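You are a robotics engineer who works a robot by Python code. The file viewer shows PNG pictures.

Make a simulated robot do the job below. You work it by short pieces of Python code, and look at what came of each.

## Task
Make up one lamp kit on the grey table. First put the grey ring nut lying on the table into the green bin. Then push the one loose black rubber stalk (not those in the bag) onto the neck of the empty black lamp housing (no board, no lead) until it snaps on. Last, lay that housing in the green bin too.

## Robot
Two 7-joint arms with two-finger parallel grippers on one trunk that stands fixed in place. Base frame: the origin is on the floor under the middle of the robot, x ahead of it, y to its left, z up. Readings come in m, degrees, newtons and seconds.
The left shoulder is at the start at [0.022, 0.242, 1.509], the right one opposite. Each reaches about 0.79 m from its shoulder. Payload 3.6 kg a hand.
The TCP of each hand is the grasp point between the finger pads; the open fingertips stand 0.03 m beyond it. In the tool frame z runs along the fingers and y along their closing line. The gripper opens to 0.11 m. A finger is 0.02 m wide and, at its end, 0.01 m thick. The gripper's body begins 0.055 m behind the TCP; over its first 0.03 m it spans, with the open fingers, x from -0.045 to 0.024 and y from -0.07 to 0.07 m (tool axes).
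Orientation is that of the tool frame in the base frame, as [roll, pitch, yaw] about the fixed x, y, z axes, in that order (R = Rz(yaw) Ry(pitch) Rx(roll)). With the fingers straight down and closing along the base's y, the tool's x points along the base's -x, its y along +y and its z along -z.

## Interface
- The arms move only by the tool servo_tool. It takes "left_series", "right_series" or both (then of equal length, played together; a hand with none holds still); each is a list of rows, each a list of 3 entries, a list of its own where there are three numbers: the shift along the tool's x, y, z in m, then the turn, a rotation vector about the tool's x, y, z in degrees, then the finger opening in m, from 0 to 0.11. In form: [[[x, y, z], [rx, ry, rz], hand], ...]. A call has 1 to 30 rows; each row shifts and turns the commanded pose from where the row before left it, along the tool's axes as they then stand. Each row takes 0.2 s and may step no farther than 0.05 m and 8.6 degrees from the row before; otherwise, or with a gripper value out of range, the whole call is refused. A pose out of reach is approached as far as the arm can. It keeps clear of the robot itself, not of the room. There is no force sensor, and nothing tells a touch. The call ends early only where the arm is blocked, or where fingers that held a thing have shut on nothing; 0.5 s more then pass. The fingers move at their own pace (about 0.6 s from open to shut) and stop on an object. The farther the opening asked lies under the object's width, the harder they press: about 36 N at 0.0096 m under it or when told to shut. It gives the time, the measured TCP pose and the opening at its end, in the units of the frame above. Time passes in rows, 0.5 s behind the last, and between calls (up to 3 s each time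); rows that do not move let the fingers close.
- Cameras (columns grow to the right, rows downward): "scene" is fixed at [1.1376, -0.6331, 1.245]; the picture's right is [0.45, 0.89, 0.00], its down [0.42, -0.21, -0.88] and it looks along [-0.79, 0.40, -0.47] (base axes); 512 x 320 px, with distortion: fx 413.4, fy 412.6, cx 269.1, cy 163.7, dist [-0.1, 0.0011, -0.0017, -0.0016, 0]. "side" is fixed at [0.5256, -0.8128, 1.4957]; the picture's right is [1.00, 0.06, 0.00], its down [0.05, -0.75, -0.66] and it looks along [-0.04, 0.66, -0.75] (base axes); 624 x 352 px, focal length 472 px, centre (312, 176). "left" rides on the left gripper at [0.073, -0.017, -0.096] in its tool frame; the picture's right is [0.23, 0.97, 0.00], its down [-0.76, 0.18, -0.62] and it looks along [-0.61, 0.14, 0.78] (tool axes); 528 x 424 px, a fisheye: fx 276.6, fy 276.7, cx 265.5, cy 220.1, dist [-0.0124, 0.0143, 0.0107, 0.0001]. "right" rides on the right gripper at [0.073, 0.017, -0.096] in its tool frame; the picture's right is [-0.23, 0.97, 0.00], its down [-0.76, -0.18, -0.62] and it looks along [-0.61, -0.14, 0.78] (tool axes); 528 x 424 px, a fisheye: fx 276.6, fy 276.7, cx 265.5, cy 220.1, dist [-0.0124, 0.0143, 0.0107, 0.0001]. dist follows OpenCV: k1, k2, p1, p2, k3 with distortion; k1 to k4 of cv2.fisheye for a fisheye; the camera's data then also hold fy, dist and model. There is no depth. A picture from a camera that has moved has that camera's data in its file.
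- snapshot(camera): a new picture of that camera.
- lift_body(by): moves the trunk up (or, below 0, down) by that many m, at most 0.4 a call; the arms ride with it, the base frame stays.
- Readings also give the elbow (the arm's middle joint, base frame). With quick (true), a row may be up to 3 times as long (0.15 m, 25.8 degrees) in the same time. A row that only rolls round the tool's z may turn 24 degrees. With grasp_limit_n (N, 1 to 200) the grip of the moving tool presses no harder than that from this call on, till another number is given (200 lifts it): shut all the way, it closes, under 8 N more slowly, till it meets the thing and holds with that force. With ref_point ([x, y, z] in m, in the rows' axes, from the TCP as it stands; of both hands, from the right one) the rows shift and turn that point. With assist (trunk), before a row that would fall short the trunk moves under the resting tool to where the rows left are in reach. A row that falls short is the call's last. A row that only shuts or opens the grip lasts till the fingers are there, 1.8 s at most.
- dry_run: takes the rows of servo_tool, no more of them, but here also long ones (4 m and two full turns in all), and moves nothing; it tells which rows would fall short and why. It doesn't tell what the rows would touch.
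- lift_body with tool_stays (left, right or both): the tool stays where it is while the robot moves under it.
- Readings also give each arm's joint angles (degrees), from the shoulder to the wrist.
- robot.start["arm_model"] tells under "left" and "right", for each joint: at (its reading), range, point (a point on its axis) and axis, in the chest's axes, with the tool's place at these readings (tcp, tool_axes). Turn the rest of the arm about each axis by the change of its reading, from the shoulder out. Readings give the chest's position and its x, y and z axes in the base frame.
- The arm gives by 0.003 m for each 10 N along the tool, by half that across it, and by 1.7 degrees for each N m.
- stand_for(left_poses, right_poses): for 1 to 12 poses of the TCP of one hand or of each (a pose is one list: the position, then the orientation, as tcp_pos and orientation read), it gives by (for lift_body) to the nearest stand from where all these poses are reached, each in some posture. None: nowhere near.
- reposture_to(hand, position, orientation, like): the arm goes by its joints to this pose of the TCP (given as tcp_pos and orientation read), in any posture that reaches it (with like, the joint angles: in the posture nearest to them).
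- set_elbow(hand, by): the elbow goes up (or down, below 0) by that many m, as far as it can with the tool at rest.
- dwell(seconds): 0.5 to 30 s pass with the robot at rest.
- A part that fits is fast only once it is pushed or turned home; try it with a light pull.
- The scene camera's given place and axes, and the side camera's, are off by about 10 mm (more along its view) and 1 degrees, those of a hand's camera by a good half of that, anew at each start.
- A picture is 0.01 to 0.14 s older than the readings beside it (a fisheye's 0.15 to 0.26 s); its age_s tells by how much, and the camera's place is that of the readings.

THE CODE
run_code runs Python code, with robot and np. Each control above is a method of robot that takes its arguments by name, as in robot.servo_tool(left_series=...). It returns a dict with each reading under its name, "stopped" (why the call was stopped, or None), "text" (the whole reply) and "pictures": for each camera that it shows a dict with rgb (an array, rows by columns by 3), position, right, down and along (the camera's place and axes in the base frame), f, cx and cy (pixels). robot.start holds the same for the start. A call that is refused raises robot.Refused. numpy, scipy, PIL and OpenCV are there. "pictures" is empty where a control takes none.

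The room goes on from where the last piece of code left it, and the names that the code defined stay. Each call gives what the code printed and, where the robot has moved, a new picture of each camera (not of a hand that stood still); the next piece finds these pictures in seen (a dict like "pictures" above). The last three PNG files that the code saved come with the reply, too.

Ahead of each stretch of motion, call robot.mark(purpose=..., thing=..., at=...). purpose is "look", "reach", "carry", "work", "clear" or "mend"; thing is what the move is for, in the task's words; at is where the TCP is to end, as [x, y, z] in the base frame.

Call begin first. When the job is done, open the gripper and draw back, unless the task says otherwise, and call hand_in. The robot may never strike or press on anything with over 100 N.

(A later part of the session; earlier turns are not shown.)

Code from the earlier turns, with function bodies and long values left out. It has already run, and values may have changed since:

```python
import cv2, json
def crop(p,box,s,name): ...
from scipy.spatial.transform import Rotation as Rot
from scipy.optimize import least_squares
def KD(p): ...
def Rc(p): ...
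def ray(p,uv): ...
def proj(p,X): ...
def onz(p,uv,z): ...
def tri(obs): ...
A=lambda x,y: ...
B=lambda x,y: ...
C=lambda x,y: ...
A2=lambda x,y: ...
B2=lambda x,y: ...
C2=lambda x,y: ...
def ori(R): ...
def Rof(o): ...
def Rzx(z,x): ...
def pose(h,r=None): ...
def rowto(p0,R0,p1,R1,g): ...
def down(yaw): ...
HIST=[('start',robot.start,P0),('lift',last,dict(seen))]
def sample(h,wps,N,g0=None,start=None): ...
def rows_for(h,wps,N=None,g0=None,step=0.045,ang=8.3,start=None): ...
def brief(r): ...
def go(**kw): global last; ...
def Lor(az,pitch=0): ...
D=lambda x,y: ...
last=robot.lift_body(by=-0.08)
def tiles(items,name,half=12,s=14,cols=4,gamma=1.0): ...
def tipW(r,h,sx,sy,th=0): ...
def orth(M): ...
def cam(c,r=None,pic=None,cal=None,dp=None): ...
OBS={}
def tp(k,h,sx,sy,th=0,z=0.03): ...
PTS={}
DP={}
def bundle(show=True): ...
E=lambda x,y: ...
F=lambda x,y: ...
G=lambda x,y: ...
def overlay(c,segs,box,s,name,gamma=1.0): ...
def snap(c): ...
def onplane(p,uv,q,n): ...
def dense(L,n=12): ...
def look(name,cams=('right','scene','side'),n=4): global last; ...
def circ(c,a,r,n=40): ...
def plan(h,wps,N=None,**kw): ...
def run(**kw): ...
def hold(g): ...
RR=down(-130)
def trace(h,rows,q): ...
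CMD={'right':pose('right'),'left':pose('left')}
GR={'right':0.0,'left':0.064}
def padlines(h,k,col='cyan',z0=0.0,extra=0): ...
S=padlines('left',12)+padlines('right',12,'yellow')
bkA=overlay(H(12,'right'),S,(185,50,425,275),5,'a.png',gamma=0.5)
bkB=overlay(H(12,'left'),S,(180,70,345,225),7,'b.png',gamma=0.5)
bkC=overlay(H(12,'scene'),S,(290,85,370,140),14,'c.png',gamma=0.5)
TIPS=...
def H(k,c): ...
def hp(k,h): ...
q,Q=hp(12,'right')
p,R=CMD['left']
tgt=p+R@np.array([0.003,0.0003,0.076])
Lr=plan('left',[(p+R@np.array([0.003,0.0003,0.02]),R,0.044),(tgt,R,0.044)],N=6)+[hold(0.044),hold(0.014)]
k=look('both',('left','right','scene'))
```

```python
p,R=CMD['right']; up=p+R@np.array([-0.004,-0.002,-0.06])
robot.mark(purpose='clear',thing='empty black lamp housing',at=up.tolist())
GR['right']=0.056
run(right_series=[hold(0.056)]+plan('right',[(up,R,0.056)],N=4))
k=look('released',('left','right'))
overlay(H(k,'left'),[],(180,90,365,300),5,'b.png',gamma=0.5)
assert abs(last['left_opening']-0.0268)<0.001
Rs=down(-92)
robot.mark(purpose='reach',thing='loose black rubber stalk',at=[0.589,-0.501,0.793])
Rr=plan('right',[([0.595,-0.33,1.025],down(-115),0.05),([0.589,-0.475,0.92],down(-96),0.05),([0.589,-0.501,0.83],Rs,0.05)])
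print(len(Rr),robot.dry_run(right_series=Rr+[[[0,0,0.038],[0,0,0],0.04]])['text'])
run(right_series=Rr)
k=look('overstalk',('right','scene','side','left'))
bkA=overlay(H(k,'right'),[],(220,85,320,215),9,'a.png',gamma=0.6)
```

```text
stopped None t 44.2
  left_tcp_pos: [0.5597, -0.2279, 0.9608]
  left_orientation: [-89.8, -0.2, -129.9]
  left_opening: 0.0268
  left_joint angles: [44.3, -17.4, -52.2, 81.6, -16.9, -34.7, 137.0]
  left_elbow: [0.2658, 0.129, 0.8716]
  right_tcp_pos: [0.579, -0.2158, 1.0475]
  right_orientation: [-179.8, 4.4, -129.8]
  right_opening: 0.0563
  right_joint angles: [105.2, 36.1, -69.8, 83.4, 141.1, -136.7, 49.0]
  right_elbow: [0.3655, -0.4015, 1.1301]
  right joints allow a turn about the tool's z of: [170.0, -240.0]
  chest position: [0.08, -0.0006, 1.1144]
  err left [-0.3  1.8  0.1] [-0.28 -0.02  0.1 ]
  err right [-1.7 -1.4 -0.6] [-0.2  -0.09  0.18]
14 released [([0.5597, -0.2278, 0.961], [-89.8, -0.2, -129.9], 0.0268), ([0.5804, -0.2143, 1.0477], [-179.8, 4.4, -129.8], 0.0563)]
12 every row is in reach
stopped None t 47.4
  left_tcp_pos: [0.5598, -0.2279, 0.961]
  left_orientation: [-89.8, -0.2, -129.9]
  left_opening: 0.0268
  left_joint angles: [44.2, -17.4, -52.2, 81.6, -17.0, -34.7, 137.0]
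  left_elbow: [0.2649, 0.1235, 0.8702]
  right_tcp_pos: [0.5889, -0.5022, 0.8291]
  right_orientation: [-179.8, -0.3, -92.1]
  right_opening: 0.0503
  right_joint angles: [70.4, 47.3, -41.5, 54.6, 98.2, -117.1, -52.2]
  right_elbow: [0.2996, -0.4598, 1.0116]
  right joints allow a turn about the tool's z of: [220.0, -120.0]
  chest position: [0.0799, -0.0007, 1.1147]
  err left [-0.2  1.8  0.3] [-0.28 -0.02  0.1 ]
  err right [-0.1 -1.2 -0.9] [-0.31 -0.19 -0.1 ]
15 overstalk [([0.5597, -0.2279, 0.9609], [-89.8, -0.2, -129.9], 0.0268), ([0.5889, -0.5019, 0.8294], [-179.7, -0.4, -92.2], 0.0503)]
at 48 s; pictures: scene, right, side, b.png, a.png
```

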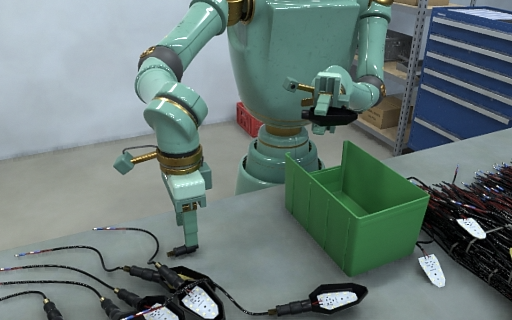

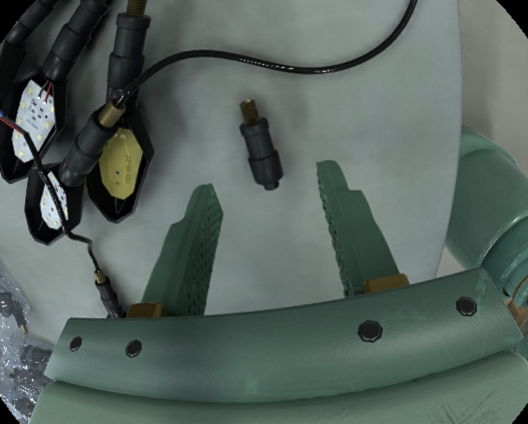

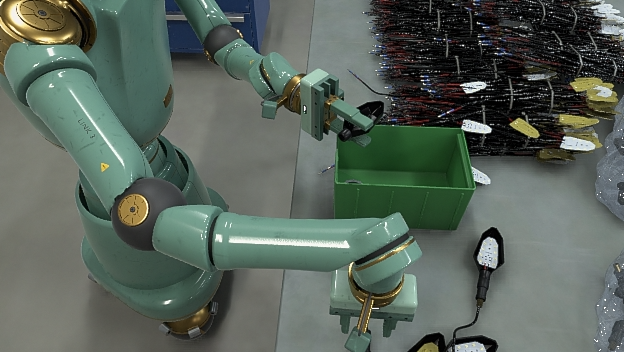

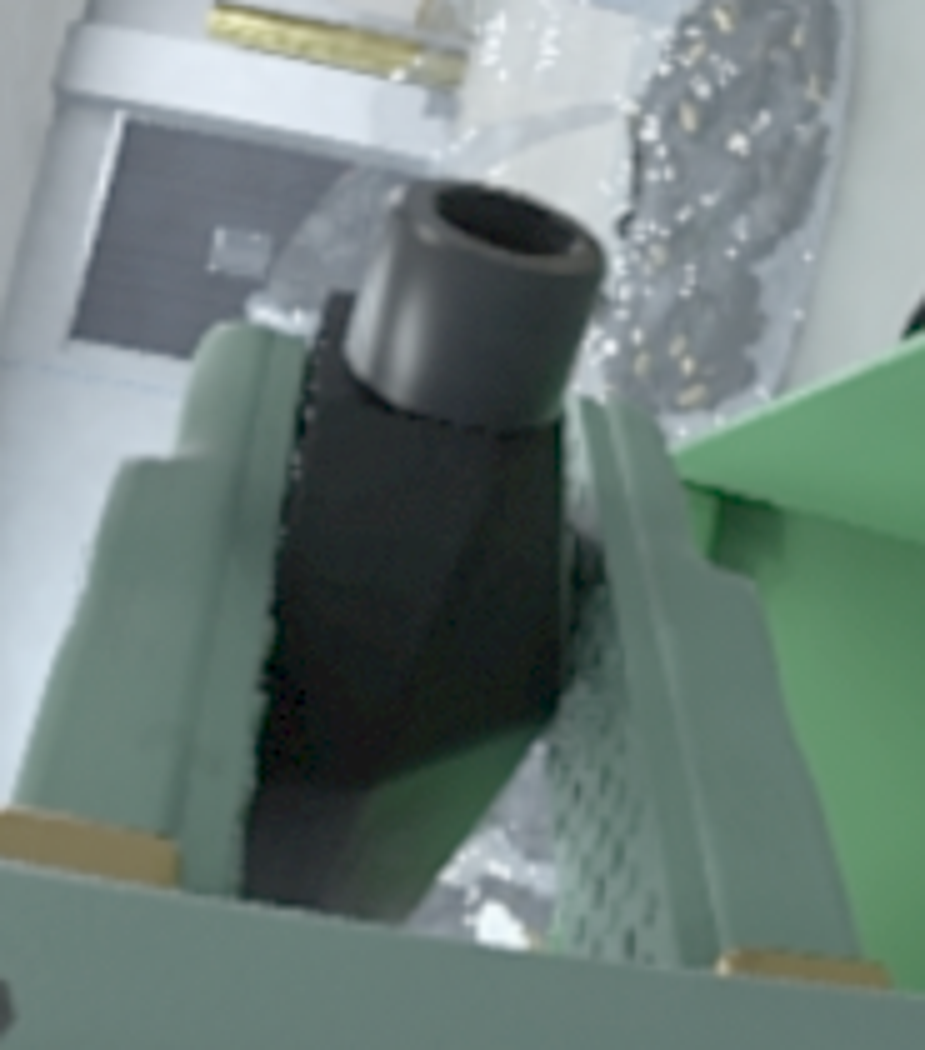

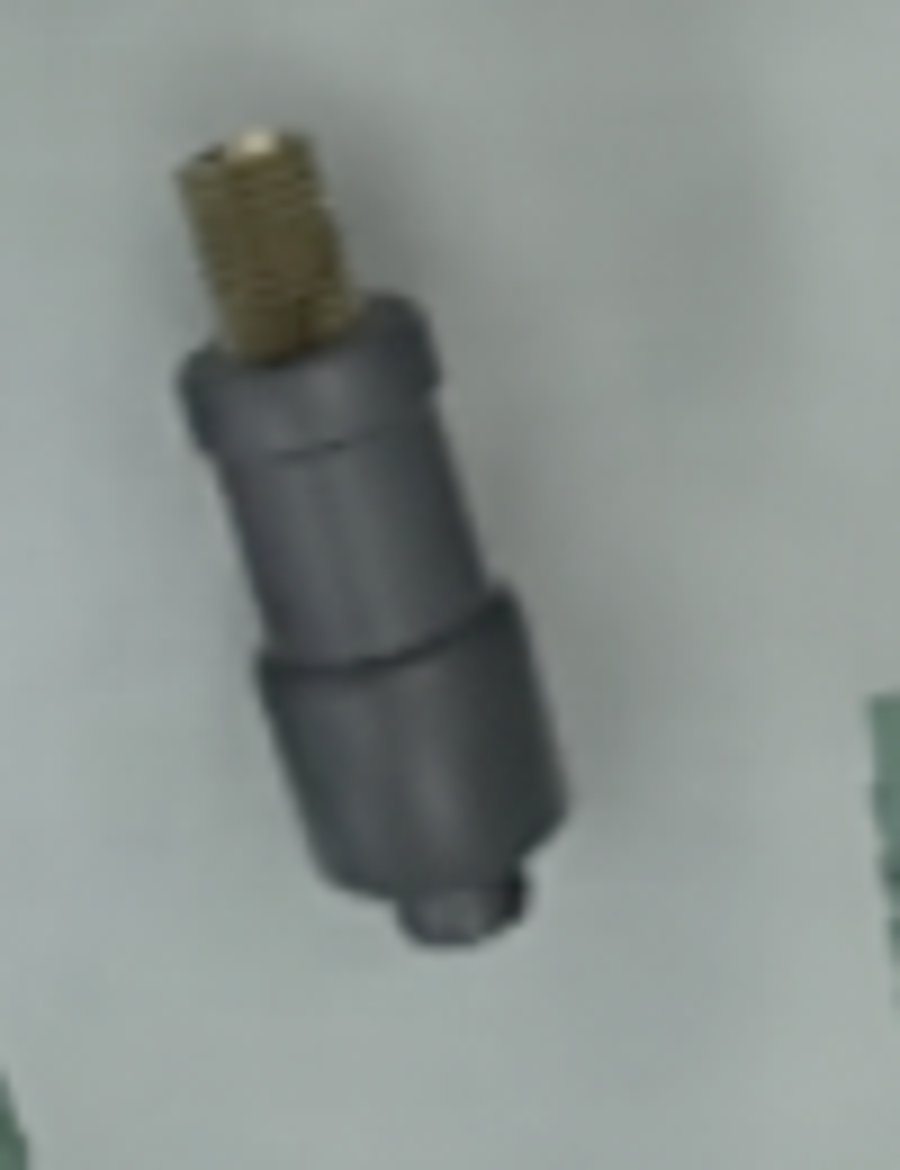

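```python
from scipy.ndimage import map_coordinates
def gray(c): return np.asarray(c.get('f32',c['rgb']),float).mean(2)
def side_edges(c,o,a,segs,w=2.5,n=7,sides=(1,-1),thr=6):
    """silhouette points of cylinders (s0,s1,r) about the axis o+s*a"""
    g=gray(c); out=[]
    for j,(s0,s1,r) in enumerate(segs):
        for s in np.linspace(s0,s1,n):
            q=o+a*s; v=q-c['position']; v=v-a*(v@a); L=np.linalg.norm(v); v/=L; u=np.cross(a,v)
            for sg in sides:
                e=q+r*(sg*u*np.sqrt(1-(r/L)**2)-v*r/L); uv=proj(c,e); tv=proj(c,e+a*0.001)-uv; nv=np.array([-tv[1],tv[0]])/np.linalg.norm(tv)
                if nv@(uv-proj(c,q))<0: nv=-nv
                t=np.arange(-w-1,w+1.01,0.1); pts=uv+np.outer(t,nv); val=map_coordinates(g,[pts[:,1],pts[:,0]],order=3)
                d=val[10:]-val[:-10]; d[:5]=0; d[-5:]=0; i=np.argmax(d)
                if d[i]>thr: out.append((c,pts[i+5],j,sg))
    return out
def axdist(c,uv,o,a):
    p,d=ray(c,uv); n=np.cross(a,d); n/=np.linalg.norm(n); return (p-o)@n
def fit_axis(E,o,a,radii,rs=0.0005):
    u=np.cross(a,[0,0,1.]);u/=np.linalg.norm(u);v=np.cross(a,u)
    def un(x):
        b=a+u*x[2]+v*x[3]; return o+u*x[0]+v*x[1],b/np.linalg.norm(b)
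    def res(x):
        oo,aa=un(x); return np.r_[[(axdist(c,uv,oo,aa)*sg-x[4+j])/0.00015 for c,uv,j,sg in E],(x[4:]-radii)/rs]
    s=least_squares(res,np.r_[0,0,0,0,radii],x_scale=0.001,loss='cauchy'); oo,aa=un(s.x)
    return oo,aa,s.x[4:],np.median(np.abs(s.fun))*0.15
so=PTS['spig'].copy(); sa=PTS['brass']-so; sa/=np.linalg.norm(sa)
segs=[(0.009,0.02,0.009),(0.026,0.036,0.0072),(0.046,0.053,0.0047)]
for it in range(2):
    Ed=sum([side_edges(H(k,'right'),so,sa,segs) for k in(2,3,15)],[])
    so,sa,rr,m=fit_axis(Ed,so,sa,[s[2] for s in segs]); segs=[(a,b,r) for (a,b,_),r in zip(segs,rr)]
    print(so,sa,rr,m,len(Ed))
PROF=[(0,0.0047),(0.006,0.009),(0.022,0.009),(0.039,0.008),(0.043,0.008),(0.055,0.0045)]
def stalk_lines(o,a,col='red'): return [(circ(o+a*s,a,r),col) for s,r in PROF]
overlay(H(15,'right'),stalk_lines(so,sa),(220,85,320,215),9,'a.png',gamma=0.6)
overlay(H(3,'right'),stalk_lines(so,sa),(190,265,260,305),14,'b.png',gamma=0.6)
overlay(H(4,'right'),stalk_lines(so,sa),(195,275,265,320),14,'c.png',gamma=0.6)
p,R=hp(15,'right'); print(R.T@(so-p),R.T@sa)
```

```text
[ 0.5913 -0.4837  0.7677] [-0.0212 -0.9989 -0.0419] [0.0091 0.0073 0.0045] 0.12721370604643414 120
[ 0.591  -0.4837  0.768 ] [ 0.0046 -0.9976 -0.0695] [0.0091 0.0074 0.0044] 0.11711163517349847 126
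[-0.0186 -0.0011  0.0612] [ 0.9961 -0.0425  0.0767]
at 48 s; pictures: a.png, b.png, c.png
```

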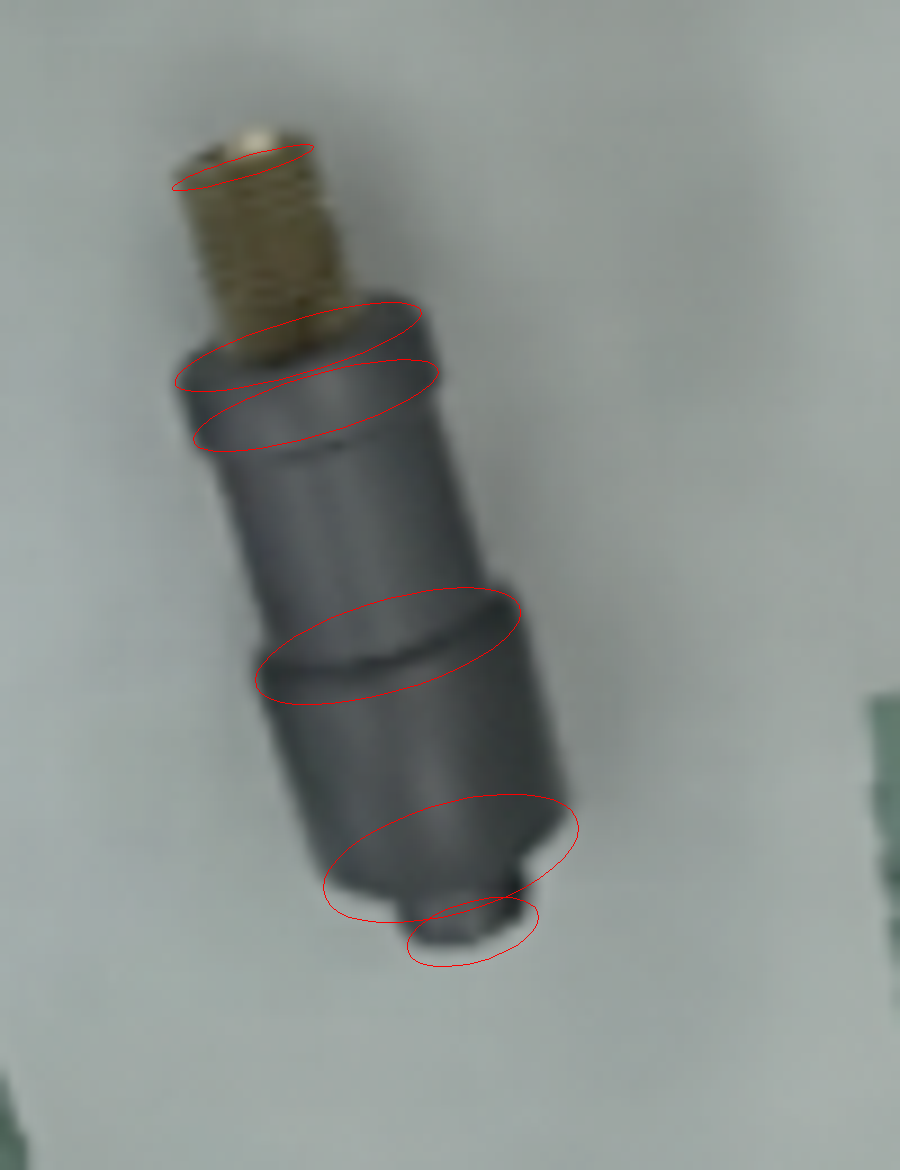

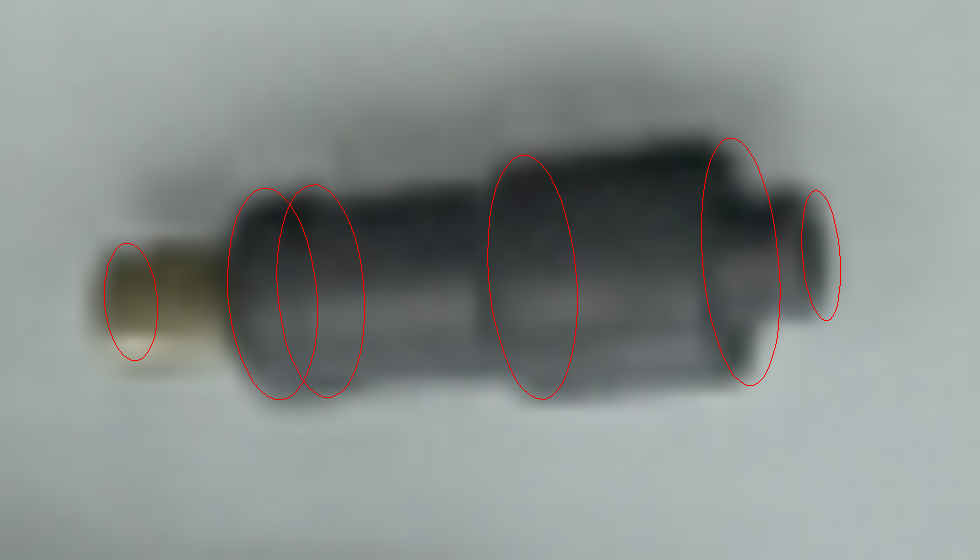

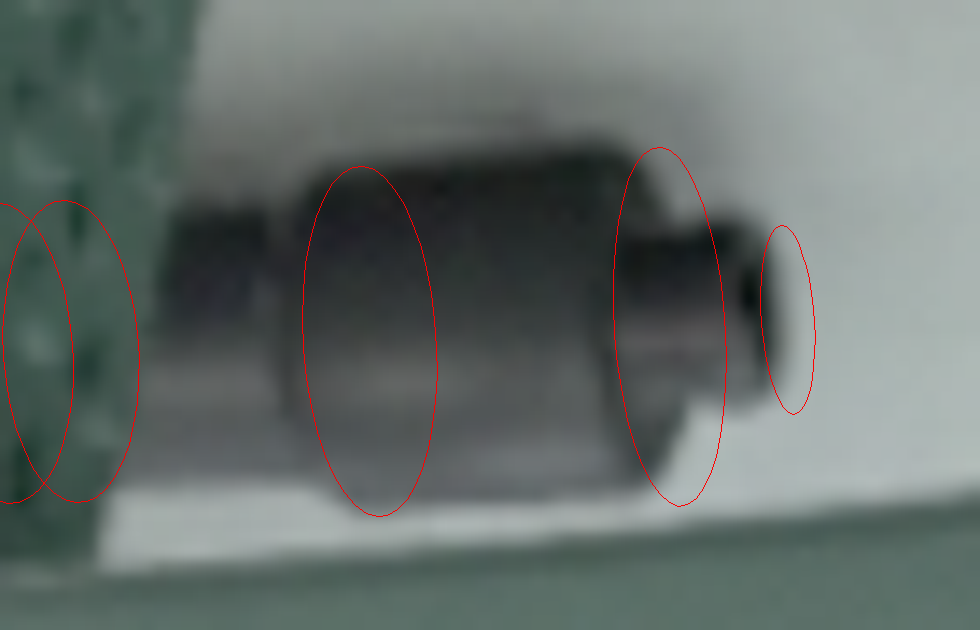

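```python
pg=np.array([0.5910,-0.5012,0.7922]); Rs=down(-90.7)
robot.mark(purpose='reach',thing='loose black rubber stalk',at=pg.tolist())
run(right_series=plan('right',[(pg,Rs,0.036)],N=4)+[hold(0.036),hold(0.0)],grasp_limit_n=200)
k=look('stalkgrip',('right','scene'))
overlay(H(k,'right'),padlines('right',k),(205,70,325,240),7,'a.png',gamma=0.6)
overlay(H(k,'scene'),padlines('right',k),(155,215,225,270),14,'b.png',gamma=0.6)
```

```text
stopped None t 49.6
  left_tcp_pos: [0.5597, -0.2279, 0.9609]
  left_orientation: [-89.8, -0.2, -129.9]
  left_opening: 0.0268
  left_joint angles: [44.2, -17.4, -52.2, 81.6, -17.0, -34.7, 137.0]
  left_elbow: [0.2649, 0.1235, 0.8702]
  right_tcp_pos: [0.5905, -0.5021, 0.7915]
  right_orientation: [179.8, -0.2, -90.9]
  right_opening: 0.0161
  right_joint angles: [68.7, 44.5, -41.6, 48.8, 93.0, -110.3, -59.6]
  right_elbow: [0.3059, -0.4447, 0.9966]
  right joints allow a turn about the tool's z of: [230.0, -110.0]
  chest position: [0.0798, -0.0006, 1.1147]
  err left [-0.3  1.8  0.2] [-0.28 -0.02  0.1 ]
  err right [-0.5 -0.9 -0.7] [-0.2  0.2 -0.2]
16 stalkgrip [([0.5597, -0.2279, 0.9609], [-89.8, -0.2, -129.9], 0.0268), ([0.5906, -0.5021, 0.7916], [179.8, -0.2, -90.9], 0.0161)]
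at 50 s; pictures: scene, right, side, a.png, b.png
```

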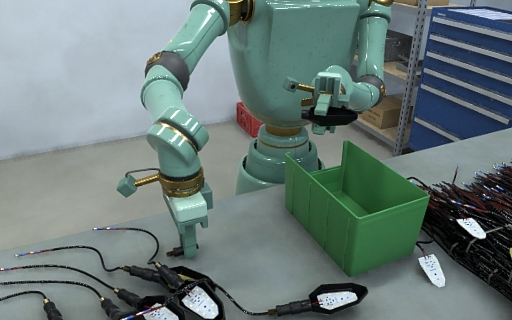

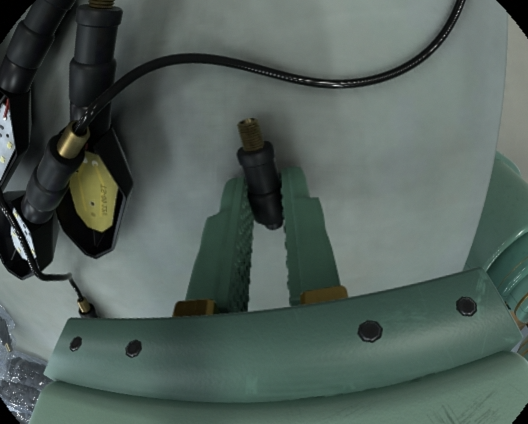

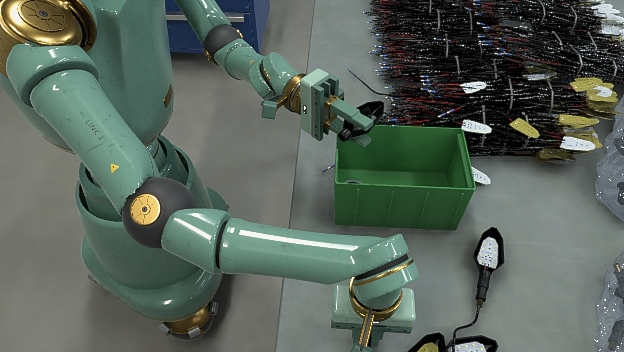

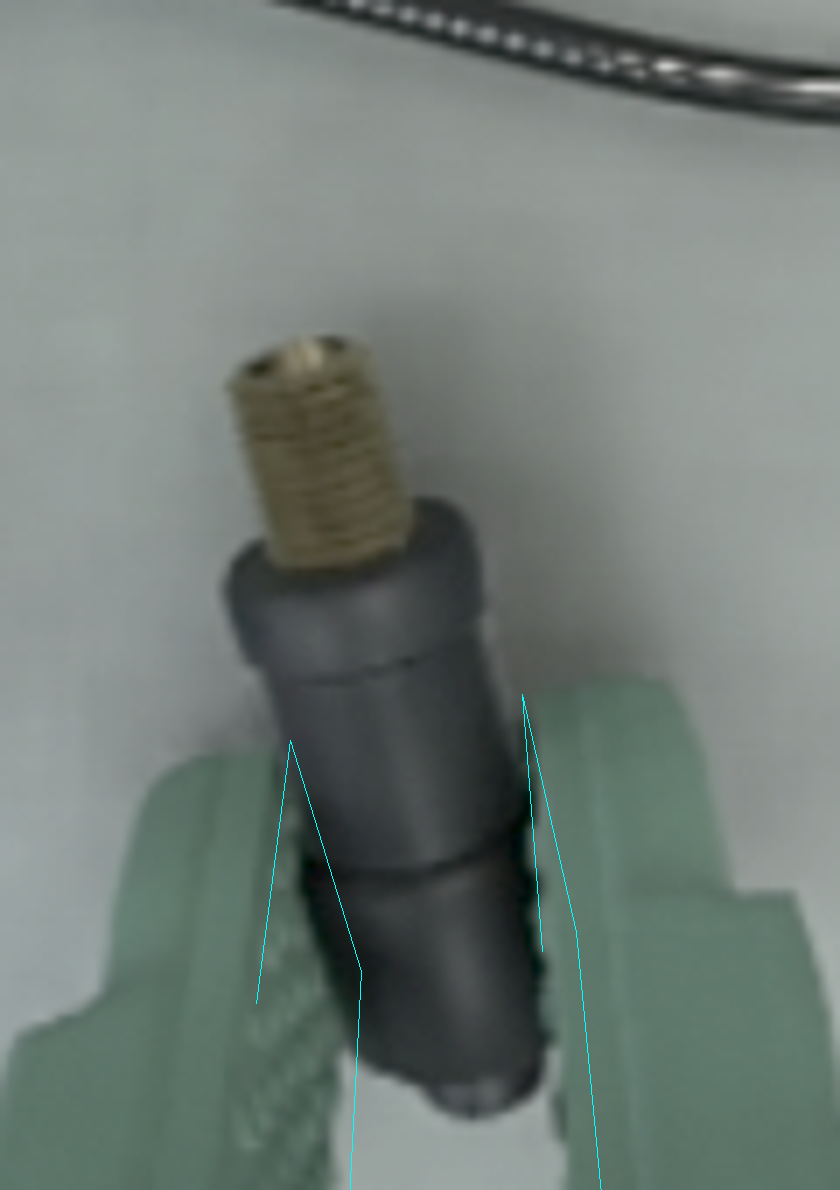

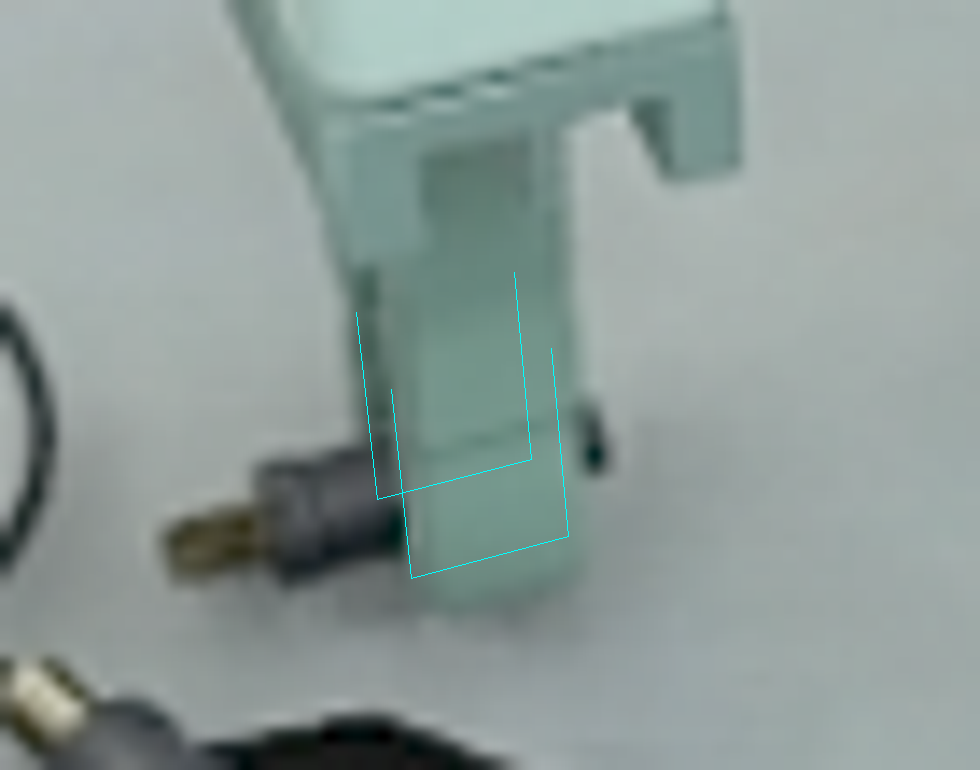

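```python
pre=PTS['neck3']+0.0275*RR[:,0]+[0,0,0.0245]
robot.mark(purpose='carry',thing='loose black rubber stalk',at=pre.tolist())
p,R=CMD['right']
run(right_series=plan('right',[(p+[0,0.002,0.025],R,0.0)],N=3))
a=snap('right')['pictures']['right']['rgb']; b=HIST[16][2]['right']['rgb']
m=cv2.matchTemplate(a[100:245,220:300],b[115:230,235:285],cv2.TM_CCOEFF_NORMED); _,v,_,loc=cv2.minMaxLoc(m); print(v,loc)
assert last['stopped'] is None and max(abs(loc[0]-15),abs(loc[1]-15))<=1
Rr=plan('right',[([0.555,-0.43,0.93],down(-108),0.0),(pre+0.04*RR[:,0],RR,0.0),(pre,RR,0.0)],N=12)
d=robot.dry_run(right_series=Rr+[[[-0.03,0,0],[0,0,0],0.0]]); print(d['text'])
assert 'every row' in d['text']
run(right_series=Rr)
k=look('premate',('left','right','scene','side'))
bkA=overlay(H(k,'right'),[],(205,105,325,290),6,'a.png',gamma=0.6)
bkB=overlay(H(k,'left'),[],(215,0,355,185),6,'b.png',gamma=0.6)
bkC=overlay(H(k,'scene'),[],(255,80,365,140),11,'c.png',gamma=0.6)
```

```text
stopped None t 51.1
  left_tcp_pos: [0.5598, -0.2278, 0.9609]
  left_orientation: [-89.8, -0.2, -129.9]
  left_opening: 0.0268
  left_joint angles: [44.2, -17.4, -52.2, 81.6, -17.0, -34.7, 137.0]
  left_elbow: [0.2649, 0.1235, 0.8702]
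  right_tcp_pos: [0.5909, -0.5002, 0.8184]
  right_orientation: [179.8, -0.2, -90.9]
  right_opening: 0.0161
  right_joint angles: [69.9, 46.0, -41.2, 52.6, 96.3, -115.3, -55.1]
  right_elbow: [0.3033, -0.4533, 1.0028]
  right joints allow a turn about the tool's z of: [230.0, -110.0]
  chest position: [0.0799, -0.0006, 1.1147]
  err left [-0.2  1.9  0.2] [-0.28 -0.02  0.1 ]
  err right [-0.1 -1.   1.2] [-0.2  0.2 -0.2]
0.9050881862640381 (15, 15)
every row is in reach
stopped None t 53.8
  left_tcp_pos: [0.5596, -0.2279, 0.961]
  left_orientation: [-89.8, -0.2, -129.9]
  left_opening: 0.0268
  left_joint angles: [44.2, -17.4, -52.1, 81.6, -17.0, -34.7, 137.0]
  left_elbow: [0.2649, 0.1235, 0.8702]
  right_tcp_pos: [0.5233, -0.2777, 0.9869]
  right_orientation: [-179.9, -0.3, -129.7]
  right_opening: 0.0161
  right_joint angles: [97.1, 50.7, -70.0, 100.2, 139.4, -135.0, 48.8]
  right_elbow: [0.3214, -0.4659, 1.1004]
  right joints allow a turn about the tool's z of: [160.0, -240.0]
  chest position: [0.0798, -0.0006, 1.1147]
  err left [-0.4  1.8  0.3] [-0.28 -0.02  0.1 ]
  err right [0.5 0.1 0.2] [-0.29  0.12  0.3 ]
17 premate [([0.5597, -0.2277, 0.961], [-89.8, -0.2, -129.9], 0.0268), ([0.5232, -0.2778, 0.9868], [-179.9, -0.3, -129.7], 0.0161)]
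at 54 s; pictures: scene, right, side, a.png, b.png, c.png
```

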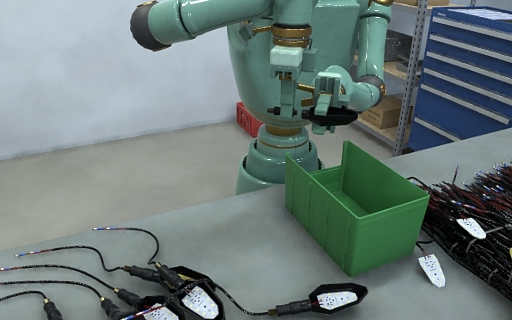

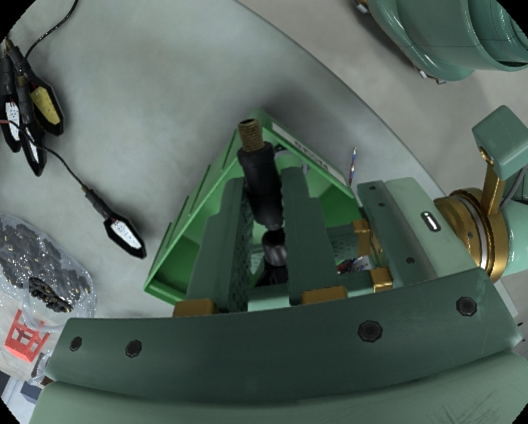

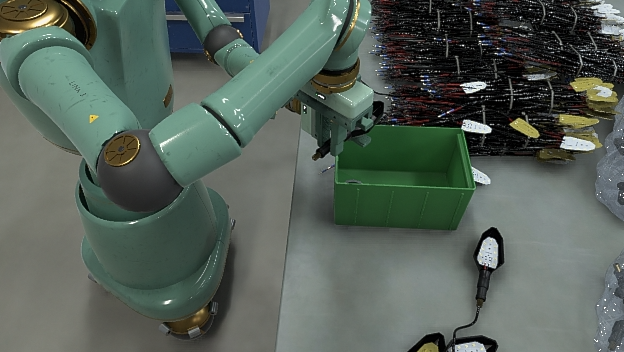

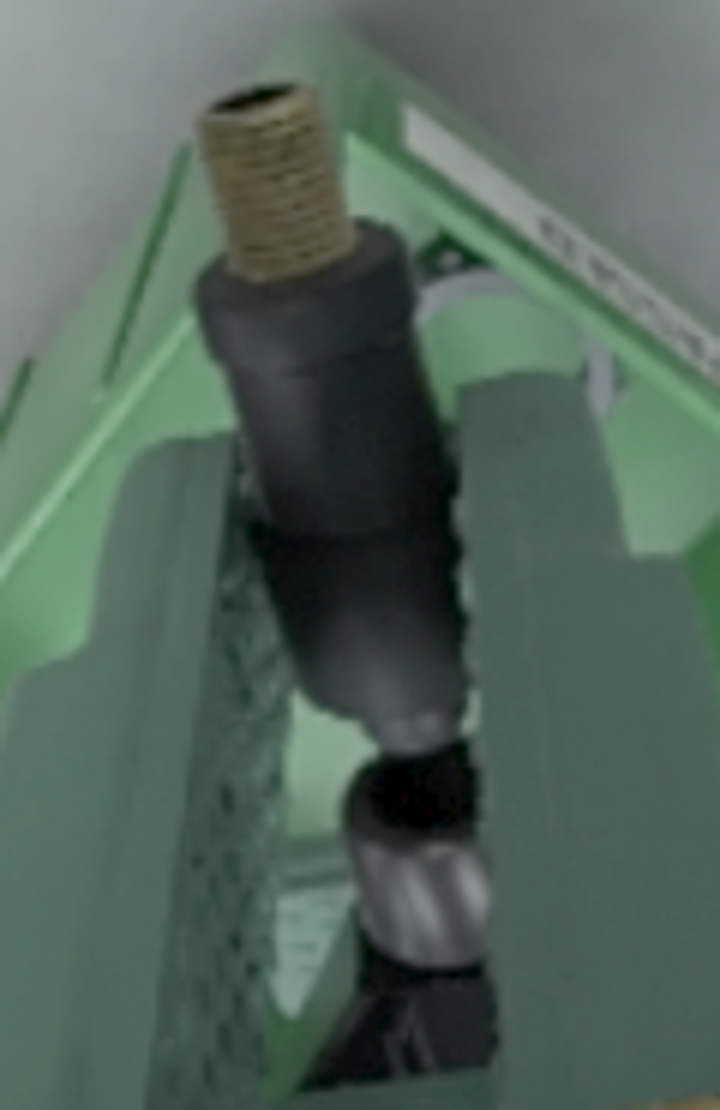

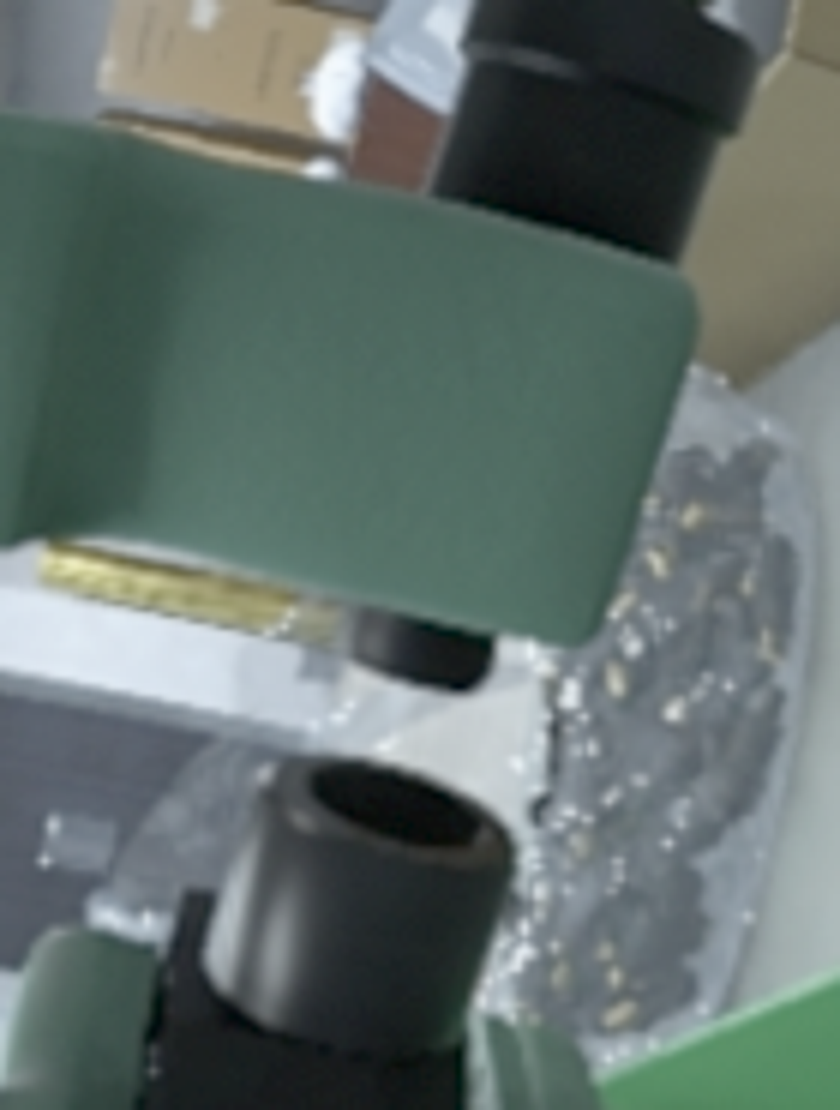

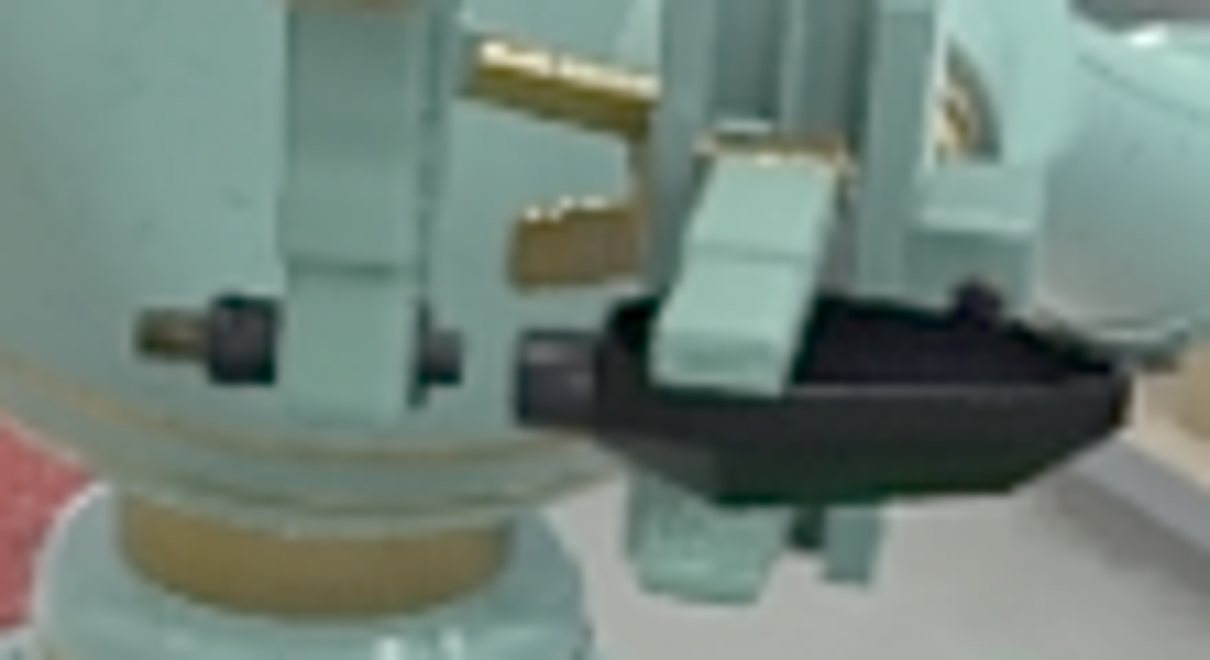

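```python
def rel(k,c,h,k2):
    """camera of frame k, moved so that hand h stands as in frame k2"""
    q=dict(H(k,c)); p,R=hp(k,h); p2,R2=hp(k2,h); T=R2@R.T
    q.update(position=p2+T@(q['position']-p),right=T@q['right'],down=T@q['down'],along=T@q['along']); return q
p,R=hp(17,'right')
def fit_axis(E,o,a,radii,rs=0.0005):
    u=np.cross(a,[0,0,1.]);u/=np.linalg.norm(u);v=np.cross(a,u)
    RY=[ray(c,uv) for c,uv,j,sg in E]; Pp=np.array([r[0] for r in RY]); Dd=np.array([r[1] for r in RY]); J=np.array([e[2] for e in E])
    def un(x):
        b=a+u*x[2]+v*x[3]; return o+u*x[0]+v*x[1],b/np.linalg.norm(b)
    def res(x):
        oo,aa=un(x); n=np.cross(aa,Dd); n/=np.linalg.norm(n,axis=1)[:,None]
        return np.r_[(np.abs(((Pp-oo)*n).sum(1))-x[4+J])/0.0002,(x[4:]-radii)/rs]
    s=least_squares(res,np.r_[0,0,0,0,radii],x_scale=0.001,loss='soft_l1'); oo,aa=un(s.x)
    return oo,aa,s.x[4:],np.median(np.abs(s.fun))*0.2
so=p+R@np.array([-0.0175,-0.0003,0.0235]); sa=R[:,0]
sg=[(0.0008,0.002,0.0048),(0.026,0.036,0.0073),(0.045,0.053,0.0045),(0.0385,0.041,0.008)]
def pick(c,o,a,sg,js,**kw):
    out=[]
    for j in js: out+=[(e[0],e[1],j,e[3]) for e in side_edges(c,o,a,[sg[j]],**kw)]
    return out
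for it in range(4):
    Ed=pick(H(17,'left'),so,sa,sg,(0,1,3),w=4 if it==0 else 2)+pick(rel(16,'right','right',17),so,sa,sg,(2,3))+pick(H(17,'right'),so,sa,sg,(0,1,3))+pick(rel(16,'right','right',17),so,sa,sg,(0,))
    so,sa,rr,m=fit_axis(Ed,so,sa,[s[2] for s in sg]); sg=[(a,b,r) for (a,b,_),r in zip(sg,rr)]
print('stalk',R.T@(so-p),R.T@sa,rr,m,len(Ed))
for nm,cs in (('17',[H(17,'right')]),('13',[rel(13,'right','left',17)]),('14',[rel(14,'right','left',17)])):
    no=PTS['neck3'].copy(); na=RR[:,0].copy(); ng=[(-0.011,-0.002,0.0086)]
    for it in range(3):
        Ed=pick(H(17,'left'),no,na,ng,(0,))
        e2=pick(cs[0],no,na,ng,(0,))
        if nm=='17': e2=[e for e in e2 if e[1][0]<272]
        no,na,rr,m=fit_axis(Ed+e2,no,na,[ng[0][2]]); ng=[(-0.011,-0.002,rr[0])]
    print('neck',nm,R.T@(no-p),R.T@na,rr,m,len(Ed),len(e2))
    if nm=='13': no13,na13=no,na
PROF=[(0,0.004),(0.0015,0.0048),(0.0062,0.0086),(0.0375,0.008),(0.042,0.008),(0.0548,0.0045)]
S=stalk_lines(so,sa)+[(circ(no13,na13,r),'cyan') for r in(0.006,0.0086)]+[(circ(no13-na13*0.0125,na13,0.0086),'cyan'),(dense([so+sa*0.055,so-sa*0.03]),'yellow'),([no13],'cyan')]
overlay(H(17,'right'),S,(225,105,305,285),7,'a.png',gamma=0.6)
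overlay(H(17,'left'),S,(225,0,355,185),7,'b.png',gamma=0.6)
```

```text
stalk [-0.0175 -0.0002  0.0228] [0.9997 0.0036 0.0222] [0.0045 0.0073 0.0043 0.0079] 0.13111663258042655 118
neck 17 [-0.0272 -0.0011  0.0245] [0.9986 0.0534 0.0001] [0.0083] 0.07706673579428291 14 7
neck 13 [-0.0273  0.      0.0245] [0.9992 0.0305 0.0249] [0.0086] 0.27318778790439907 14 14
neck 14 [-0.0273 -0.0006  0.0245] [0.9996 0.0063 0.0278] [0.0085] 0.24705179012633227 14 14
at 54 s; pictures: a.png, b.png
```

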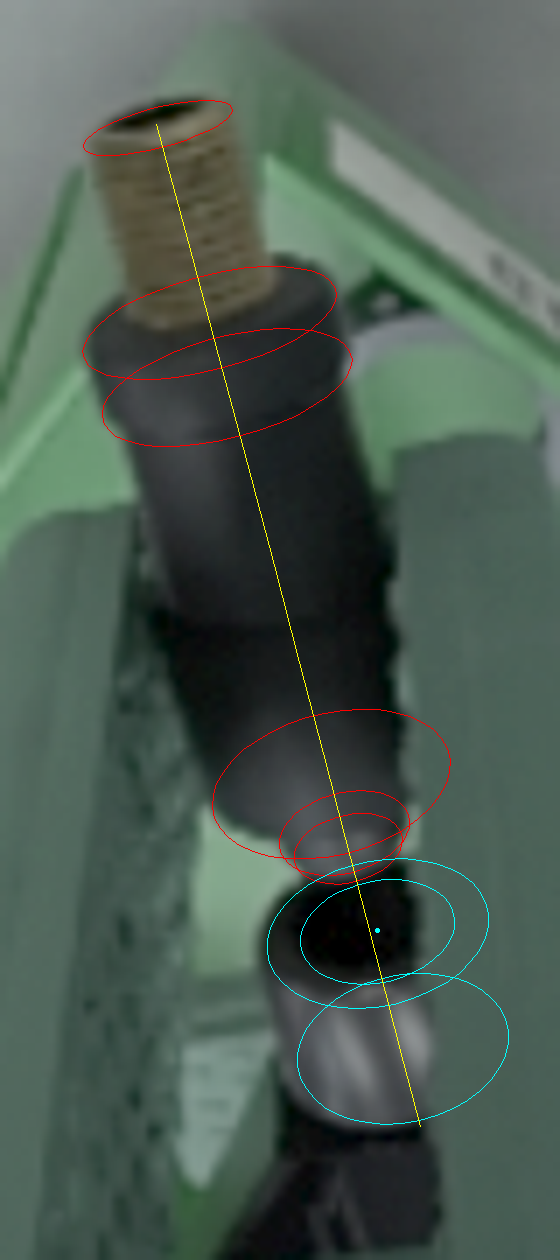

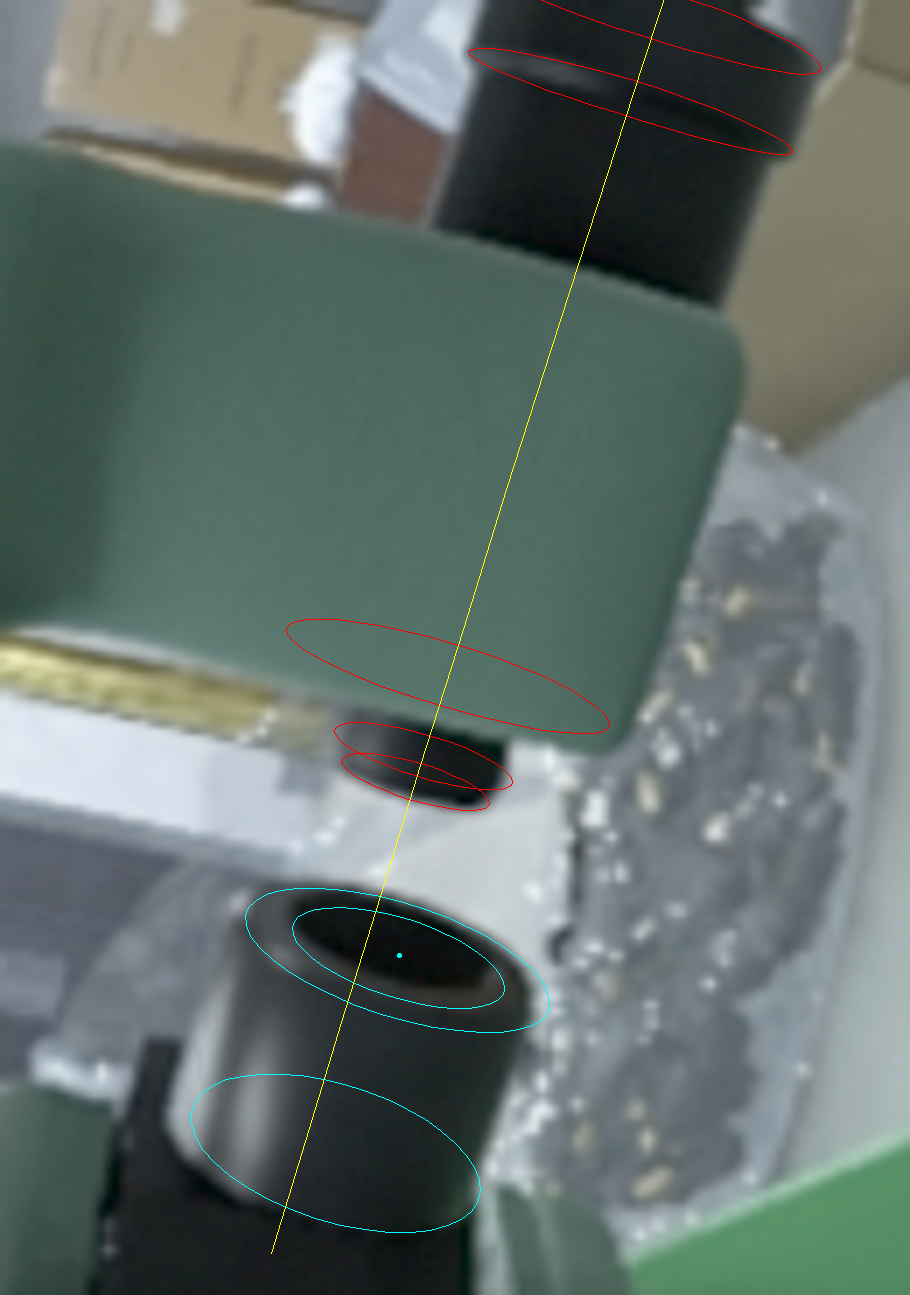

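```python
sp=np.array([-0.0175,-0.0002,0.0228]); sat=np.array([0.9997,0.0036,0.0222])
p,R=CMD['right']; R2=R@Rot.from_rotvec([0,0.8,0],degrees=True).as_matrix()
p2=p+R@(sp+[-0.0075,-0.0006,0.001])-R2@sp
robot.mark(purpose='work',thing='push the rubber stalk onto the neck of the lamp housing',at=(p2-0.011*R[:,0]).tolist())
run(right_series=plan('right',[(p2,R2,0.0)],N=3))
k=look('mouth',('left','right','scene'))
def show(k):
    p,R=hp(k,'right'); so=p+R@sp; sa=R@sat
    S=[(dense([so+sa*0.055,so-sa*0.03]),'yellow'),(circ(so+sa*0.0015,sa,0.0048),'red')]
    overlay(H(k,'right'),S,(230,190,305,275),12,'a.png',gamma=0.6)
    overlay(H(k,'left'),S,(225,10,355,190),7,'b.png',gamma=0.6)
    overlay(H(k,'scene'),[],(255,80,365,140),11,'c.png',gamma=0.6)
    q,Q=pose('left',HIST[k][1]); print('plug in left tool',Q.T@(so-q),Q.T@sa)
show(17);show(k)
```

```text
stopped None t 55.3
  left_tcp_pos: [0.5596, -0.2281, 0.961]
  left_orientation: [-89.8, -0.2, -129.9]
  left_opening: 0.0268
  left_joint angles: [44.2, -17.4, -52.1, 81.6, -17.0, -34.7, 137.0]
  left_elbow: [0.2649, 0.1235, 0.8702]
  right_tcp_pos: [0.5283, -0.2722, 0.9853]
  right_orientation: [-179.9, -0.8, -130.2]
  right_opening: 0.0161
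  right_joint angles: [97.6, 49.0, -70.8, 98.6, 139.2, -135.2, 49.5]
  right_elbow: [0.3224, -0.4577, 1.1022]
  right joints allow a turn about the tool's z of: [160.0, -240.0]
  chest position: [0.0798, -0.0007, 1.1147]
  err left [-0.4  1.6  0.3] [-0.28 -0.02  0.1 ]
  err right [ 0.1  0.  -0.6] [-0.06 -0.08 -0.2 ]
18 mouth [([0.5597, -0.2278, 0.961], [-89.8, -0.2, -129.9], 0.0268), ([0.5283, -0.2719, 0.9853], [-179.9, -0.8, -130.2], 0.0161)]
plug in left tool [ 0.0445 -0.0027  0.0043] [ 0.9997  0.0205 -0.0001]
plug in left tool [ 0.0368 -0.0011  0.0045] [ 0.9998  0.0117 -0.0088]
at 56 s; pictures: scene, right, side, a.png, b.png, c.png
```

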